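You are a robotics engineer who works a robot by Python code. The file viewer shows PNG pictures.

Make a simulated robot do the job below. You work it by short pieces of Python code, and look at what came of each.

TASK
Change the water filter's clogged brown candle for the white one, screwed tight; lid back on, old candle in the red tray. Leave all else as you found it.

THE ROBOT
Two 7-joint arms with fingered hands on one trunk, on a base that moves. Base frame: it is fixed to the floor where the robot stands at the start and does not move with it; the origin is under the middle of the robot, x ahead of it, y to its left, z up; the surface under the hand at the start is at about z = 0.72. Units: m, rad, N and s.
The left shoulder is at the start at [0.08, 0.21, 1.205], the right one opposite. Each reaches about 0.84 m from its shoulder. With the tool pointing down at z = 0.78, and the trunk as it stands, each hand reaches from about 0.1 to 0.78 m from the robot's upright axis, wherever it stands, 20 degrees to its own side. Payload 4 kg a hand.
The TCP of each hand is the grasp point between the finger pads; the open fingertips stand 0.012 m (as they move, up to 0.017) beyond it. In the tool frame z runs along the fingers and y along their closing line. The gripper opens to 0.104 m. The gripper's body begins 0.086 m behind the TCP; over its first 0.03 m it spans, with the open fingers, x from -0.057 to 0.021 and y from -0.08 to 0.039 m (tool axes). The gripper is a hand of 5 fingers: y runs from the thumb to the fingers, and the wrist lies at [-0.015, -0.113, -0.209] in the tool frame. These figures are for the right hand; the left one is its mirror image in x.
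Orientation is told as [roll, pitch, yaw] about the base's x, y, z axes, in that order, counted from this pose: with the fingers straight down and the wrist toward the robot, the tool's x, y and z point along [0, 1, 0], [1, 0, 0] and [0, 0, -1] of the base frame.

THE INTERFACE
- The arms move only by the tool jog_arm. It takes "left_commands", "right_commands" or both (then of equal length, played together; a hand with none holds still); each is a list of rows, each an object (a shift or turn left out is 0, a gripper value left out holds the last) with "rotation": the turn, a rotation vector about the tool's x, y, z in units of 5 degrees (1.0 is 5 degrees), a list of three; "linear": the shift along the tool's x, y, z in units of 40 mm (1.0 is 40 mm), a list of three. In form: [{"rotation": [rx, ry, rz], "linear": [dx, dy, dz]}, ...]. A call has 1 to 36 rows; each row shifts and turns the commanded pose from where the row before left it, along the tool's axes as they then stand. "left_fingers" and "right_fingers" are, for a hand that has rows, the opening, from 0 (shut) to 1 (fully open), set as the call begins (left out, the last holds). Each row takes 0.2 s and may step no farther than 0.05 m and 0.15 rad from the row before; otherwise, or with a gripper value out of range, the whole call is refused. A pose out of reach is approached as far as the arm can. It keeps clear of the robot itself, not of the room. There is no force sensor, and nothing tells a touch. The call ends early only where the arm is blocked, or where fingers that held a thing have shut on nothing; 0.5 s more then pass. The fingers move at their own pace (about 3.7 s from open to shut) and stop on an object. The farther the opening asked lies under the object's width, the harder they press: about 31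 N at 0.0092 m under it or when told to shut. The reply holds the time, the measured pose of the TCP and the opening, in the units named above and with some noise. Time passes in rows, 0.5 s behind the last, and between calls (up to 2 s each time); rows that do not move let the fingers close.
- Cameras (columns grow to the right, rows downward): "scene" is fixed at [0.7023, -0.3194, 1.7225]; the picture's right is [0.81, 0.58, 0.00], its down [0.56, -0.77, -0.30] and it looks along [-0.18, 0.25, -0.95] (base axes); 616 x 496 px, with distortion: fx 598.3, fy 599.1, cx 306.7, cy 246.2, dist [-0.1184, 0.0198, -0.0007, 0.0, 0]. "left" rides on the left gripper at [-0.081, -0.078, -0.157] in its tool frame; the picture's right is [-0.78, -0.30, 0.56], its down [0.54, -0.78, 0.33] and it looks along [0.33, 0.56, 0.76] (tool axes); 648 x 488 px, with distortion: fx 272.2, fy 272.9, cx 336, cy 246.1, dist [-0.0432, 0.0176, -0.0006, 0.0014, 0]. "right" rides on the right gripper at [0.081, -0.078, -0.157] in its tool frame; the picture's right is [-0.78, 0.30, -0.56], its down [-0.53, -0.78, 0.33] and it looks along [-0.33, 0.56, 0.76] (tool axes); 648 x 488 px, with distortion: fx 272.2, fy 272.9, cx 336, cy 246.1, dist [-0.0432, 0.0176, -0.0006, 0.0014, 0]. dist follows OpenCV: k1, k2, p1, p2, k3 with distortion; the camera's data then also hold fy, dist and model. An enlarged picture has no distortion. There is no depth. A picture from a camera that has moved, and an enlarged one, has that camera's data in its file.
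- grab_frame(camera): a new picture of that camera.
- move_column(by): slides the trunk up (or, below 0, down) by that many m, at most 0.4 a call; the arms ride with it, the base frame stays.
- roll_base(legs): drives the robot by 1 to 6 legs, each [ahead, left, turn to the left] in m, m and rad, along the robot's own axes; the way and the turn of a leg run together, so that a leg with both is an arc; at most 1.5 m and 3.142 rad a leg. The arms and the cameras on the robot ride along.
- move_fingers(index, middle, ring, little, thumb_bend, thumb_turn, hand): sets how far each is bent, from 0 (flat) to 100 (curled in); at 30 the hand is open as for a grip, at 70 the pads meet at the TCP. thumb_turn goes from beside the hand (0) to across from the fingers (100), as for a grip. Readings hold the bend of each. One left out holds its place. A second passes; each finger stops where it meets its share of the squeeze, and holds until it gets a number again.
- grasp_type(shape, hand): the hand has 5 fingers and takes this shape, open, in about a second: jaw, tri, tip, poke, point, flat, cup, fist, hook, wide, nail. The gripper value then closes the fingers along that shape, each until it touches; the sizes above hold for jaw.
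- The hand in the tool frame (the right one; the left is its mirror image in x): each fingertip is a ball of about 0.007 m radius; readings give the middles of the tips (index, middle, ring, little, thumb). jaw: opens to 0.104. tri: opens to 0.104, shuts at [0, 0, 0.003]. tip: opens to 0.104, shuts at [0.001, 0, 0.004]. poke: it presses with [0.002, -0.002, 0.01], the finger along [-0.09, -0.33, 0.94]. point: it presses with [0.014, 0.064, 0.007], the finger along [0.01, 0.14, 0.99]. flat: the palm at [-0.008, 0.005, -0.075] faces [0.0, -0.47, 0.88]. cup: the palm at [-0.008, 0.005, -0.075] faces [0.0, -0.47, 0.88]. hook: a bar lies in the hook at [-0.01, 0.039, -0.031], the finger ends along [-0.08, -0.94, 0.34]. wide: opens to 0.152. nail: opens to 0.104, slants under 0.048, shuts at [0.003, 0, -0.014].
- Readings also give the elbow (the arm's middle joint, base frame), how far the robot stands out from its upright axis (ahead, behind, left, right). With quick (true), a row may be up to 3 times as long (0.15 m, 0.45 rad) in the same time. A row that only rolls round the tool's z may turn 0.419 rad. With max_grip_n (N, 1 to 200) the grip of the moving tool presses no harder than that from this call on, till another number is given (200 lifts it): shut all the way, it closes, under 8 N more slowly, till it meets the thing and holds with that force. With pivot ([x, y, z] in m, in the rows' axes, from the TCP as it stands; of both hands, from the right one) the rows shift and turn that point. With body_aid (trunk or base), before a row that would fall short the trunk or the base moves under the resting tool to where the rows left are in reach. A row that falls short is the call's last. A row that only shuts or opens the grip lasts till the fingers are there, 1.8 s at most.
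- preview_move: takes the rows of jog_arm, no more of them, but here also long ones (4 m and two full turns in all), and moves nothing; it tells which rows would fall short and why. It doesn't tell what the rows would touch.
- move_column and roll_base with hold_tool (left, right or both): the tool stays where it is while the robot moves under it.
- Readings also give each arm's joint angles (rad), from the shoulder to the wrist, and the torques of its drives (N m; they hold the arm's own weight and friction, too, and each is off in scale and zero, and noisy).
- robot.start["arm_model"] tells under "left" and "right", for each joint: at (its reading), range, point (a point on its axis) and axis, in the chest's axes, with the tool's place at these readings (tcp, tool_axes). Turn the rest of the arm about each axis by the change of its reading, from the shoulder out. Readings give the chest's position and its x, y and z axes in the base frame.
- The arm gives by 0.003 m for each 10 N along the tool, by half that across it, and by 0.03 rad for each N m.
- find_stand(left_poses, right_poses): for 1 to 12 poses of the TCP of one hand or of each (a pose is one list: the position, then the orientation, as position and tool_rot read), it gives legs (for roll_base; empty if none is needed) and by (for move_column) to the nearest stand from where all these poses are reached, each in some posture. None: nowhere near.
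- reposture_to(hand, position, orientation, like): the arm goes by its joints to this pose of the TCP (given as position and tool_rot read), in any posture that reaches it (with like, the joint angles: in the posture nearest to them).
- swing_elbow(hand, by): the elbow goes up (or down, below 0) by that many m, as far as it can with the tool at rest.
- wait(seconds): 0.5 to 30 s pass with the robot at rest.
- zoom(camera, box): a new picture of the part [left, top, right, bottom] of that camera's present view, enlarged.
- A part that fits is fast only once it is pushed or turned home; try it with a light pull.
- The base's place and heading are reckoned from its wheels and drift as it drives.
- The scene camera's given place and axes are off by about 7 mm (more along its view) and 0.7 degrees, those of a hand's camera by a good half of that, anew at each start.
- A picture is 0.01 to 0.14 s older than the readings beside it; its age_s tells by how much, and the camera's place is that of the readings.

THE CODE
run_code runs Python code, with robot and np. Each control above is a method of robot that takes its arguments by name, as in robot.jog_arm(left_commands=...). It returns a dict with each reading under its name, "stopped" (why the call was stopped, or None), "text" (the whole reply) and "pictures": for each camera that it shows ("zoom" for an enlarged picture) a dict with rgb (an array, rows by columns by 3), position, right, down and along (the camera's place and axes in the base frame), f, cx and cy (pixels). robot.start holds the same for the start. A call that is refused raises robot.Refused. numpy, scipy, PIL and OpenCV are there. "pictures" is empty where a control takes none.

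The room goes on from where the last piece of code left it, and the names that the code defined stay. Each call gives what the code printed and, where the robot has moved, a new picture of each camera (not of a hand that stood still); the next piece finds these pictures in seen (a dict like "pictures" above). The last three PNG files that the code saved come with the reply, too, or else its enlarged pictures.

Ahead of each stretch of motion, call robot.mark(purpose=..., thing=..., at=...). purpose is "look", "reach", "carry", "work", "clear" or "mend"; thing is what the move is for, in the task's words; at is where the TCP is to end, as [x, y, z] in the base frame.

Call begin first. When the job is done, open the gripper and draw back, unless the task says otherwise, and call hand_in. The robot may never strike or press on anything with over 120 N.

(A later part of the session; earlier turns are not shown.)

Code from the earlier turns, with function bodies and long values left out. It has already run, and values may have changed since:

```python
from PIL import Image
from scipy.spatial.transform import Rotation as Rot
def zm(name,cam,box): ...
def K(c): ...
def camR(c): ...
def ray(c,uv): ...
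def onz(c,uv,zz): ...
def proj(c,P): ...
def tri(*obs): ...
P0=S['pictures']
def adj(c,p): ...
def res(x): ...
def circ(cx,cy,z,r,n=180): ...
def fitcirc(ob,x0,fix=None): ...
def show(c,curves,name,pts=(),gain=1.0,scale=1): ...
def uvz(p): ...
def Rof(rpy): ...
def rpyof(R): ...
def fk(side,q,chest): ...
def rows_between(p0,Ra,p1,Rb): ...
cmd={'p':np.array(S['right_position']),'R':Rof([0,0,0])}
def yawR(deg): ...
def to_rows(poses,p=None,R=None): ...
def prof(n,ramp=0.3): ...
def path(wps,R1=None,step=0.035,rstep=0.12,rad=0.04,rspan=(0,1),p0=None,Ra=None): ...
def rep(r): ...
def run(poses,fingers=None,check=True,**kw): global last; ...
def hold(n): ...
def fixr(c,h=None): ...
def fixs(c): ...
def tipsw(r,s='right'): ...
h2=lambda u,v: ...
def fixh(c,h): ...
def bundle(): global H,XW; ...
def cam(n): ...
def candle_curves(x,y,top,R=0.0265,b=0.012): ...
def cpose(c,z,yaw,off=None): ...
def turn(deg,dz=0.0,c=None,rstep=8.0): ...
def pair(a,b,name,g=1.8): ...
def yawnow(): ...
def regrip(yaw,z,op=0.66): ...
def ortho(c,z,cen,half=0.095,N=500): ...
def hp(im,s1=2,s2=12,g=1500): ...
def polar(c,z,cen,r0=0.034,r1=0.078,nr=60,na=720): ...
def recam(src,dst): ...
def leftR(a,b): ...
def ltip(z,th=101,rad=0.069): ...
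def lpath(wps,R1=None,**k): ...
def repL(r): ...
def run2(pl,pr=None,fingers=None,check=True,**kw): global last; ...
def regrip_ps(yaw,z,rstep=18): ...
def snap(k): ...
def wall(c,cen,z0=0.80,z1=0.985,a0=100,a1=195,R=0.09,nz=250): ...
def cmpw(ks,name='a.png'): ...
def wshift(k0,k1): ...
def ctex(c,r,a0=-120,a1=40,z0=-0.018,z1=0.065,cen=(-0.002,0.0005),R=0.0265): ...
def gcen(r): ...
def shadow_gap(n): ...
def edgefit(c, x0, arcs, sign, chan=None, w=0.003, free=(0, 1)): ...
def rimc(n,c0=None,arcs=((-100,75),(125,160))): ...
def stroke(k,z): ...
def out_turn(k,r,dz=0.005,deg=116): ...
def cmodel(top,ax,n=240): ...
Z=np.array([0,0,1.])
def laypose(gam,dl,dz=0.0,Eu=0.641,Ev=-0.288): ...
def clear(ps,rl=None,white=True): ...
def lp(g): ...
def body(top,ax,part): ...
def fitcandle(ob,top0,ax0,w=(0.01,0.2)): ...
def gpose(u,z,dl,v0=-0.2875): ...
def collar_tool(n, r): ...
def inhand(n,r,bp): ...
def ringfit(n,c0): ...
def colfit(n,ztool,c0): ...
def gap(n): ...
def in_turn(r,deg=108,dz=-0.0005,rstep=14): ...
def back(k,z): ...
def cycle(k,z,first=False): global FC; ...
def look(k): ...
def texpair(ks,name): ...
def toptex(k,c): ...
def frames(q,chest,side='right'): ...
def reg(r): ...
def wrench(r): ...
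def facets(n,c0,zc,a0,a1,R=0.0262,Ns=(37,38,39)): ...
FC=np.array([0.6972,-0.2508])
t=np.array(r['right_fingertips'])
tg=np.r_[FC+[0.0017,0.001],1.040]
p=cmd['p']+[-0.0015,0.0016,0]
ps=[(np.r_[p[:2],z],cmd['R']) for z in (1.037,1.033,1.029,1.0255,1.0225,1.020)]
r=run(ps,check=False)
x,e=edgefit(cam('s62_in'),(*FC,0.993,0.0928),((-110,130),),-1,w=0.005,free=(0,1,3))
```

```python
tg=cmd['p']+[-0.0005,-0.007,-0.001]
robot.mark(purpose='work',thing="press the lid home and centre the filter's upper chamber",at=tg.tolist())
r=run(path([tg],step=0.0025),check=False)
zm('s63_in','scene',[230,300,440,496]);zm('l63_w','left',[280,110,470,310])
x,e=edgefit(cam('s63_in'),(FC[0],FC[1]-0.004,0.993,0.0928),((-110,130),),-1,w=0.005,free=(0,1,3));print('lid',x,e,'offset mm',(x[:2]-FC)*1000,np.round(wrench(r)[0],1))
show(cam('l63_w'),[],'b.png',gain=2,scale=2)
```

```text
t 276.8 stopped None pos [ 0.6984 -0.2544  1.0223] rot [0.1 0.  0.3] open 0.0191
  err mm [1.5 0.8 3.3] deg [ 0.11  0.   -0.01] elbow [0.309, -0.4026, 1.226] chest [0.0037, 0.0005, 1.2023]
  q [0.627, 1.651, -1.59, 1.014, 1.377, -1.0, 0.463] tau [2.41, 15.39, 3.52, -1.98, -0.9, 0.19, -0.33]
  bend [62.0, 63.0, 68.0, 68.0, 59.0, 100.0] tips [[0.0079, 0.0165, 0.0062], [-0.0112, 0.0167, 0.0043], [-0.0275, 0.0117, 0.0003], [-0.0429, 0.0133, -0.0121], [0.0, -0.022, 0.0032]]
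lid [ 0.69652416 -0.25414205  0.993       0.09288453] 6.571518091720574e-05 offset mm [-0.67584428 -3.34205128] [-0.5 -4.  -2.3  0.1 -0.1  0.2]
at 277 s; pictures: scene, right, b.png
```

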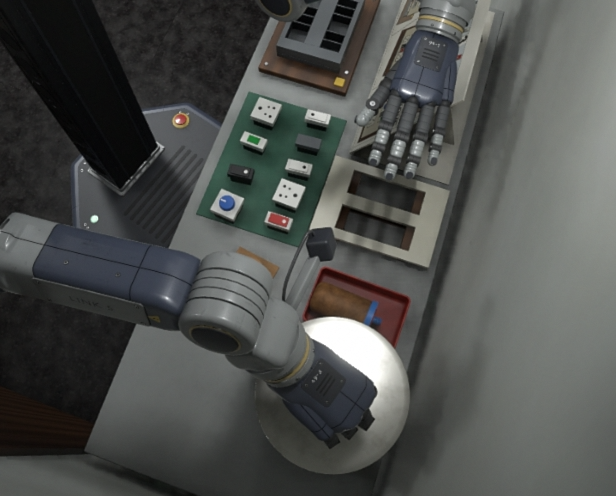

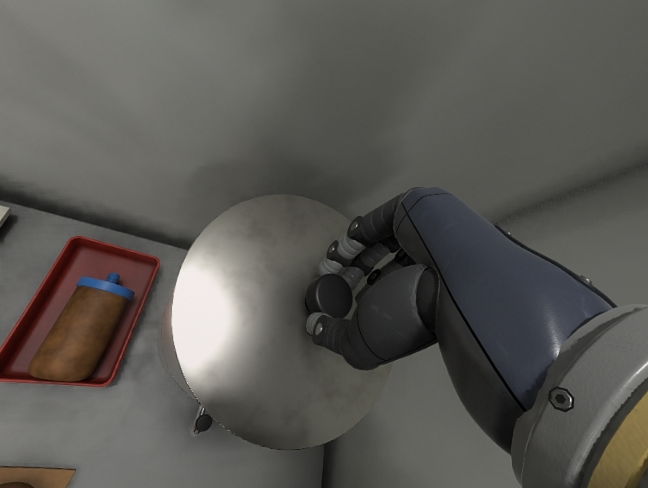

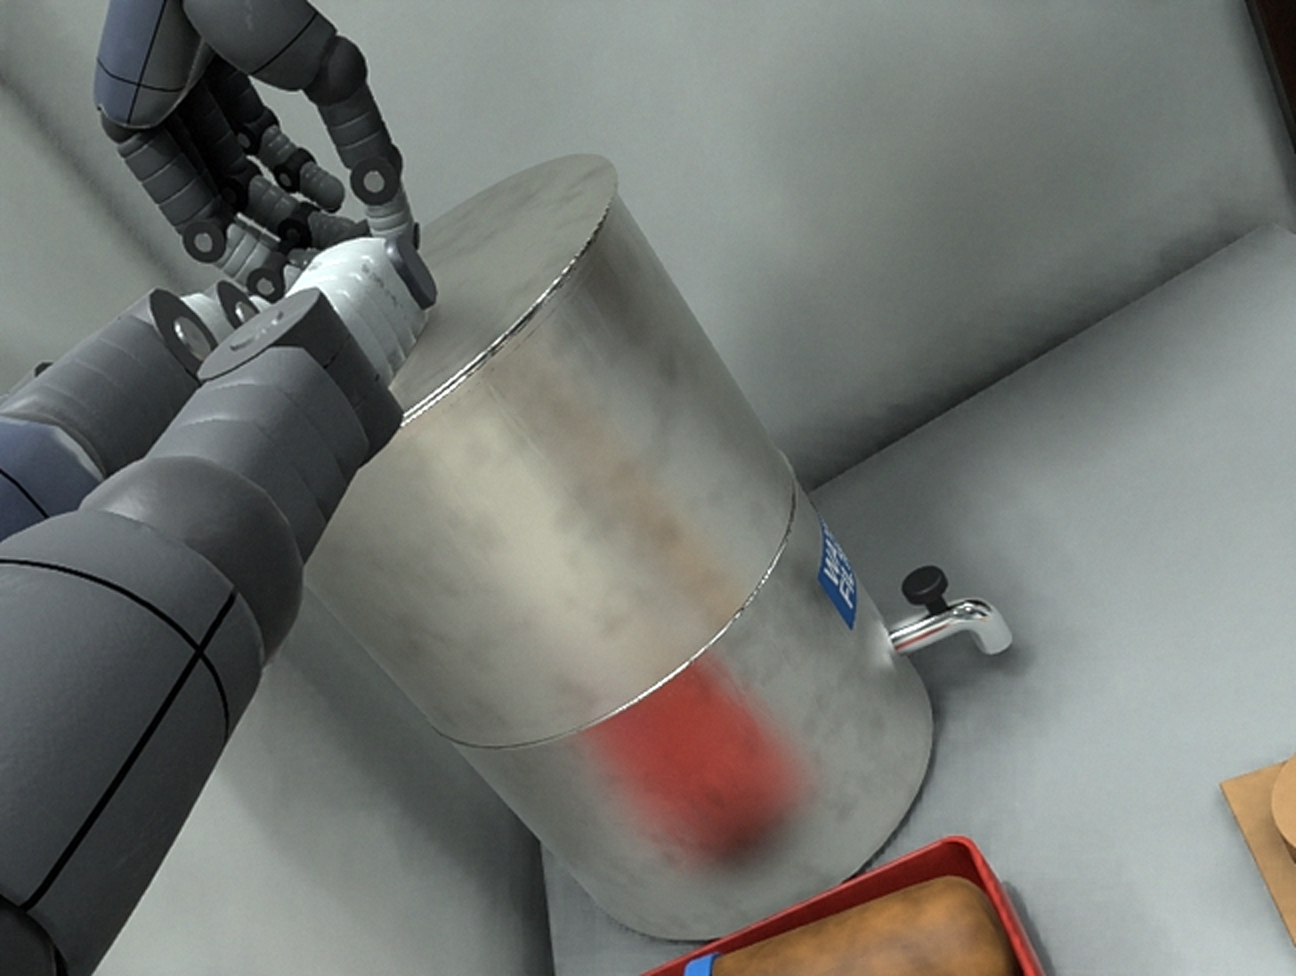

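```python
p0=cmd['p']+[0,0.003,0.002];end=np.array([0.50,-0.36,1.11])
robot.mark(purpose='clear',thing='the lid',at=end.tolist())
ps=[(p0,cmd['R'])]*2+path([p0+0.08*Z,end],step=0.035,rad=0.04,p0=p0)
r=run(ps,fingers=1.0)
zm('s64_in','scene',[230,250,440,496]);zm('r64_f','right',[120,0,420,300]);zm('l64_w','left',[280,110,480,380])
print('lid',edgefit(cam('s64_in'),(FC[0],FC[1]-0.003,0.993,0.0928),((-180,180),),-1,w=0.005,free=(0,1,3)))
show(cam('r64_f'),[],'a.png',gain=1.8,scale=2);show(cam('l64_w'),[],'b.png',gain=2,scale=2)
Image.fromarray(np.hstack([P0['scene']['rgb'],robot.grab_frame(camera='scene')['pictures']['scene']['rgb']])).save('c.png')
```

```text
t 280.0 stopped None pos [ 0.5008 -0.3606  1.1117] rot [0.1 0.1 0.3] open 0.1029
  err mm [ 0.8 -0.6  1.7] deg [ 0.11  0.12 -0.01] elbow [0.1296, -0.5043, 1.2287] chest [0.003, -0.0019, 1.2044]
  q [1.339, 1.677, -1.223, 1.698, 1.482, -1.299, 0.394] tau [-0.35, 12.56, 5.25, -1.77, -0.21, 0.74, -0.1]
  bend [31.0, 30.0, 30.0, 33.0, 30.0, 97.0] tips [[0.0059, 0.0573, 0.0031], [-0.0109, 0.0591, 0.0046], [-0.0274, 0.06, -0.0001], [-0.0429, 0.0543, -0.0182], [0.0008, -0.0603, 0.0018]]
lid (array([ 0.69645382, -0.25375006,  0.993     ,  0.09291698]), np.float64(6.364794006515073e-05))
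at 280 s; pictures: scene, right, a.png, b.png, c.png
```

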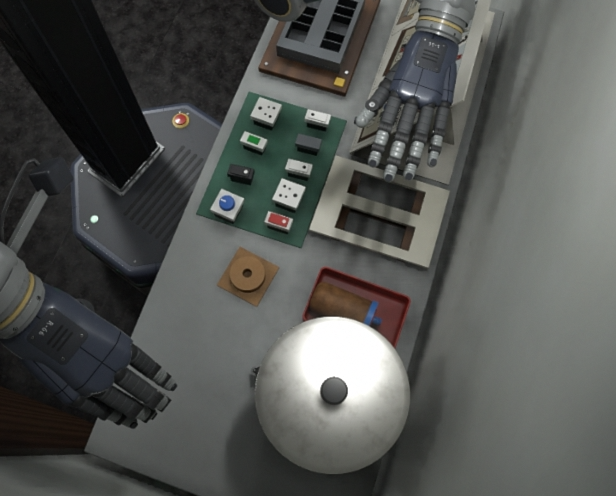

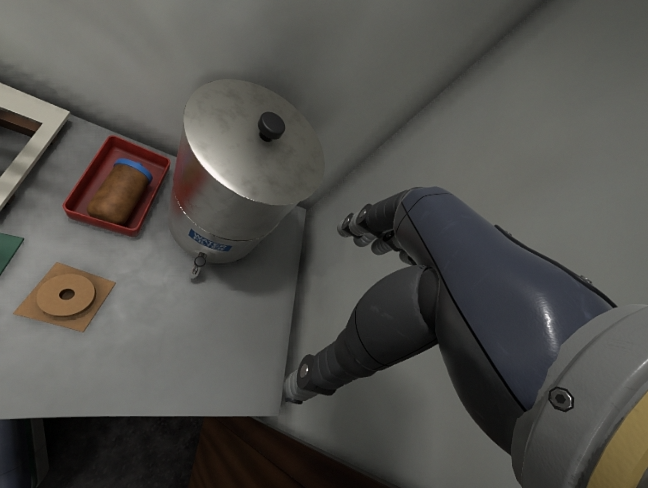

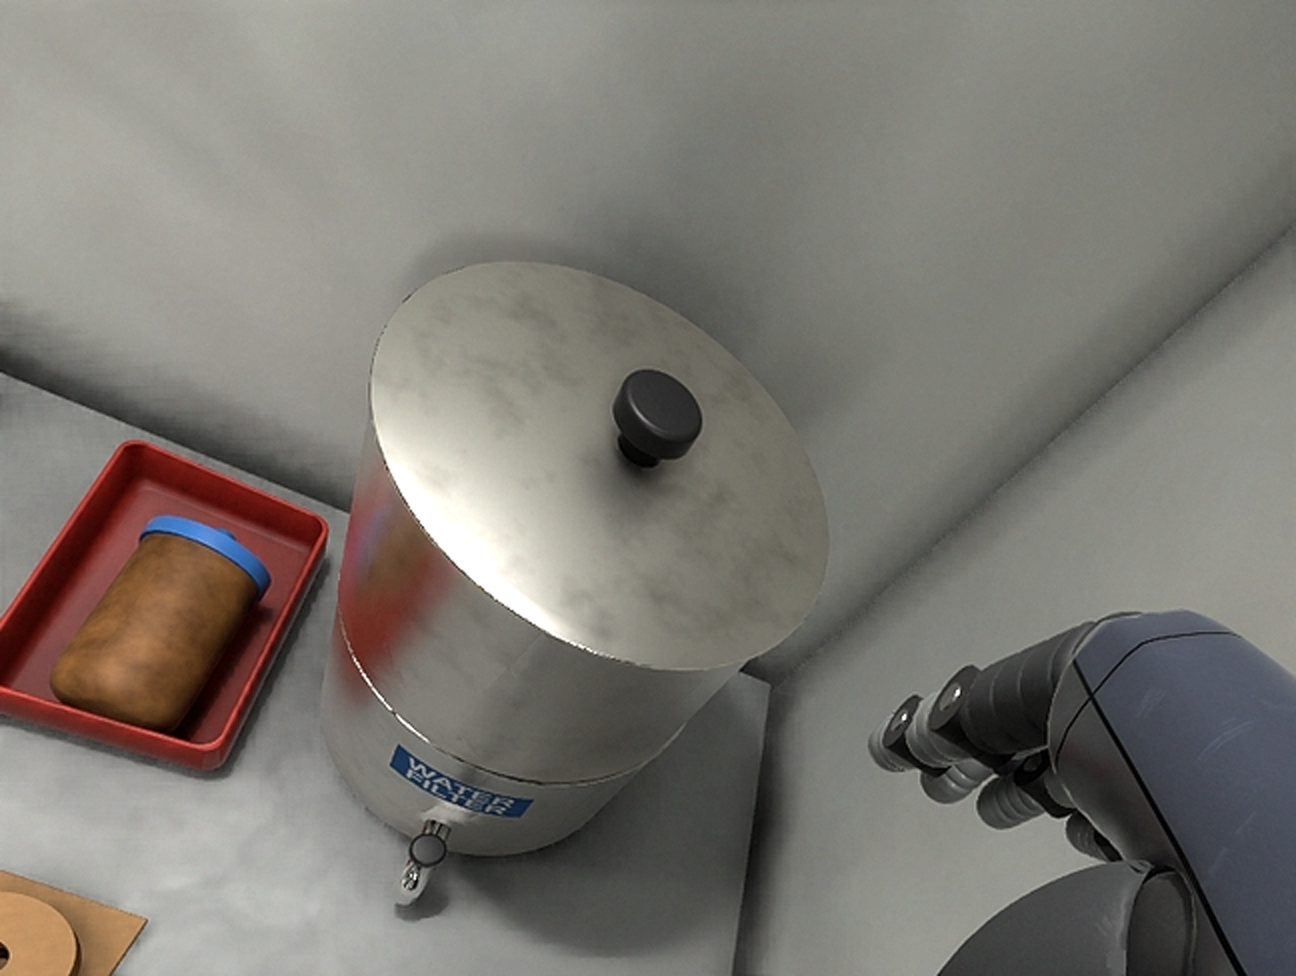

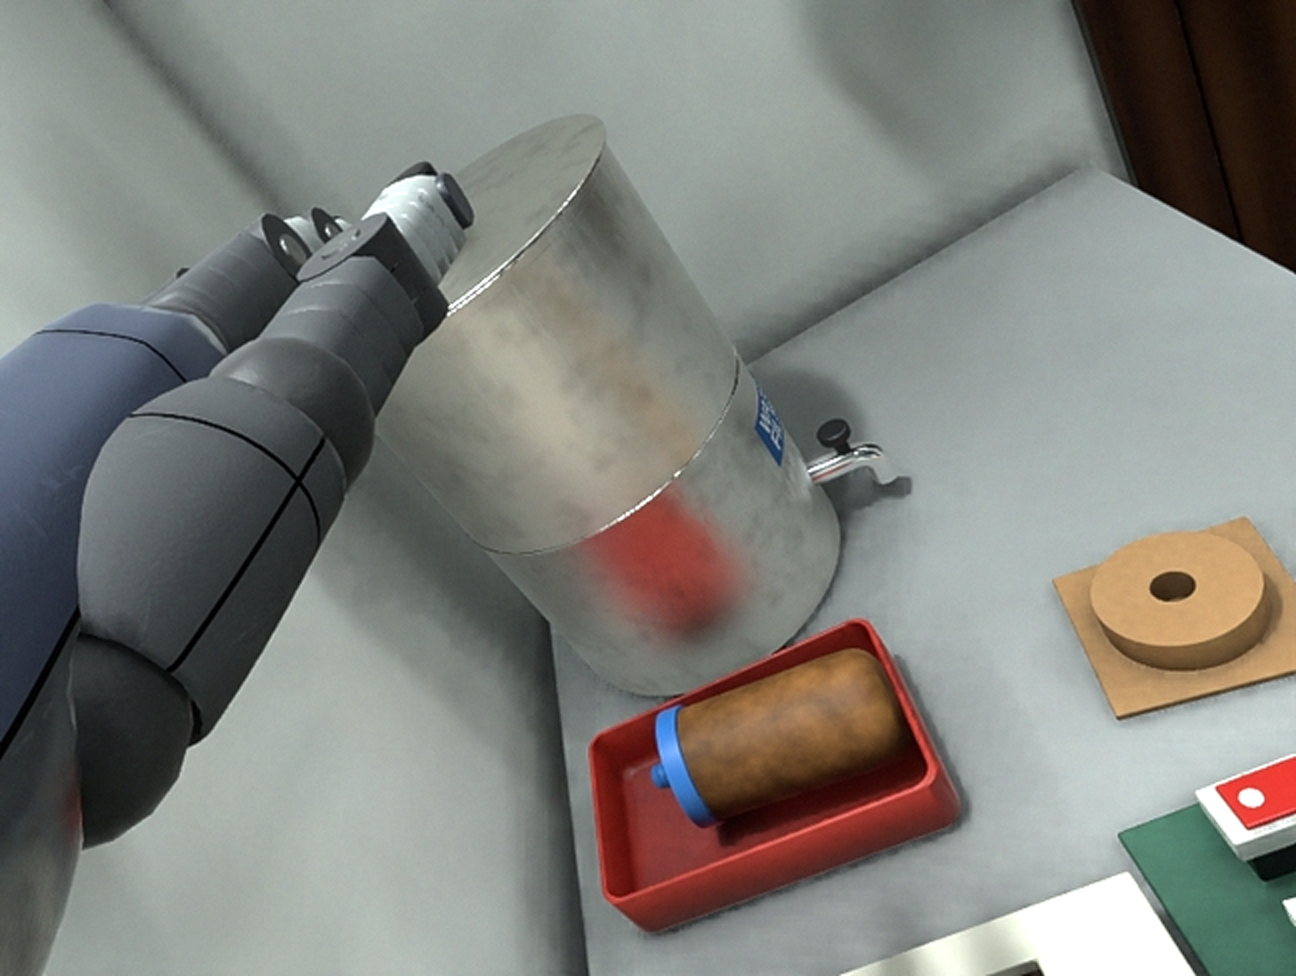

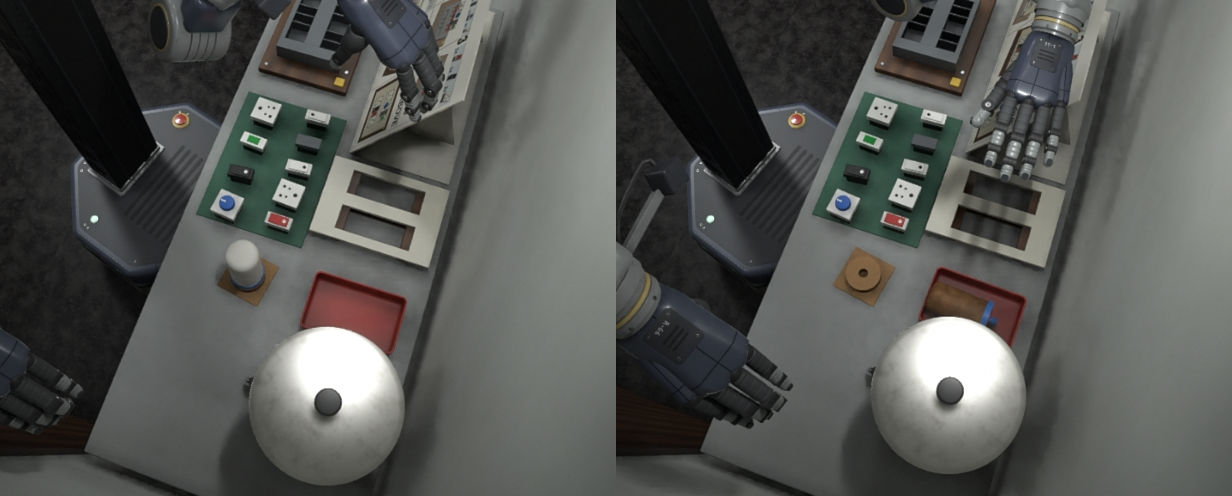

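```python
from PIL import Image
r = robot.grab_frame(camera="scene")
Image.fromarray(r["pictures"]["scene"]["rgb"]).resize((1232,992)).save("final_scene.png")
r2 = robot.grab_frame(camera="right")
Image.fromarray(r2["pictures"]["right"]["rgb"]).save("final_right.png")
r3 = robot.grab_frame(camera="left")
Image.fromarray(r3["pictures"]["left"]["rgb"]).save("final_left.png")
print(r["text"][:1500])
```

```text
taken
at 280 s; pictures: final_scene.png, final_right.png, final_left.png
```

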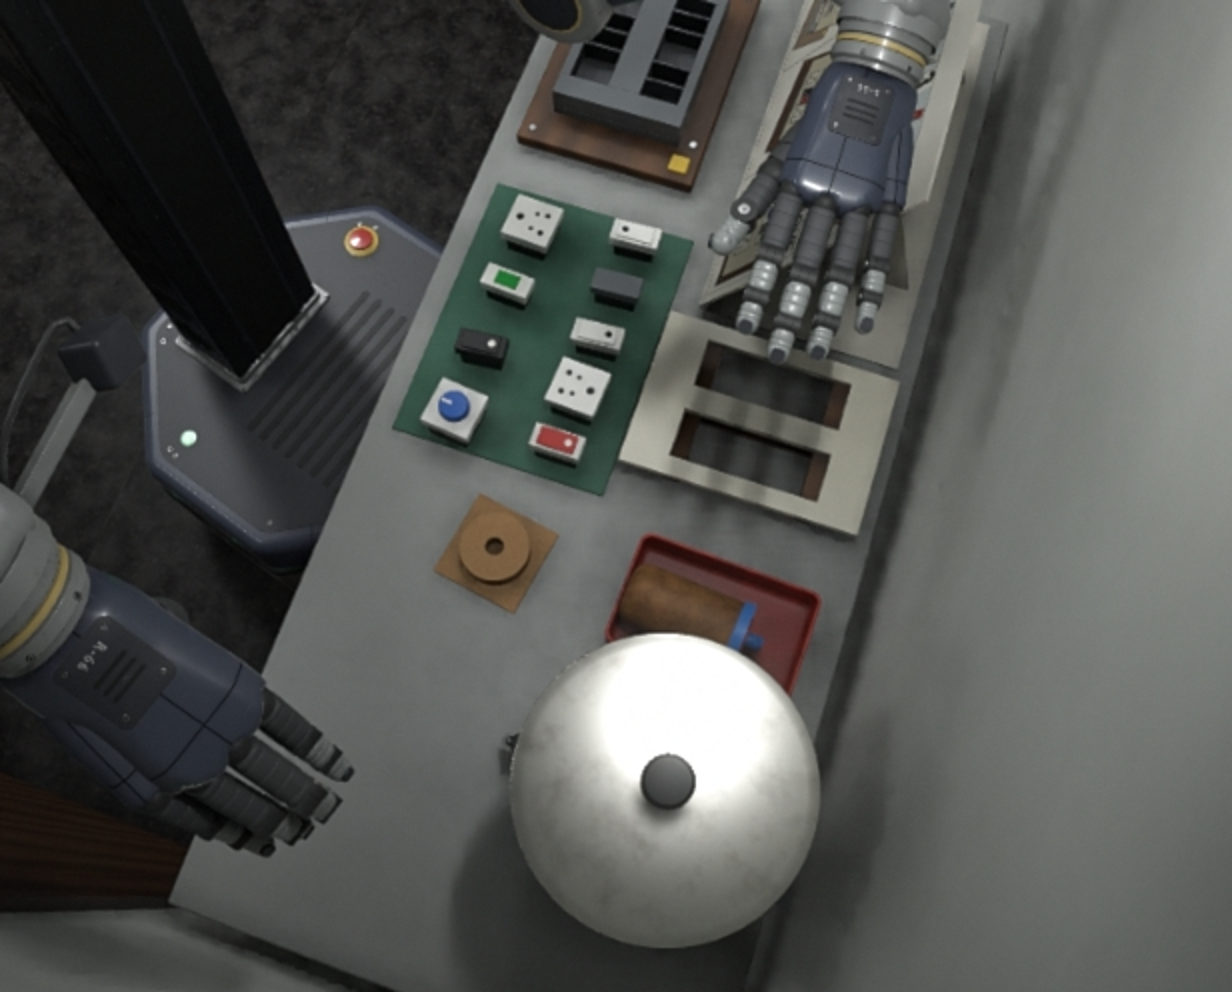

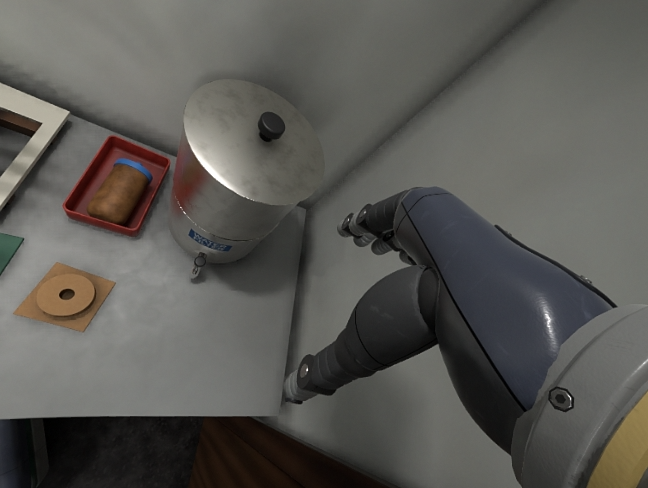

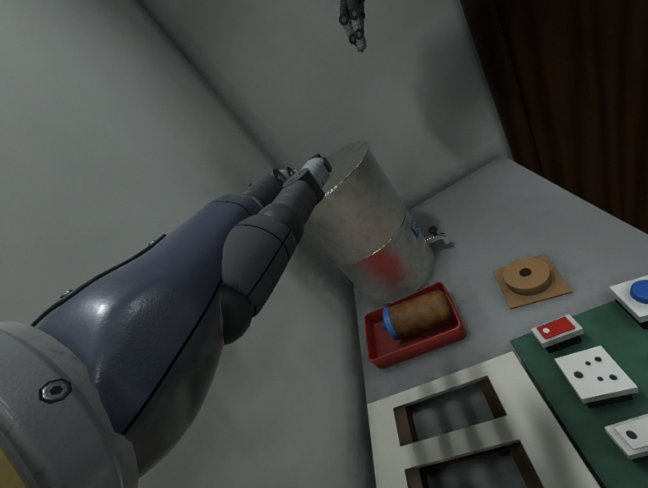

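Request:
hand_in()

```text
Handed in.
```

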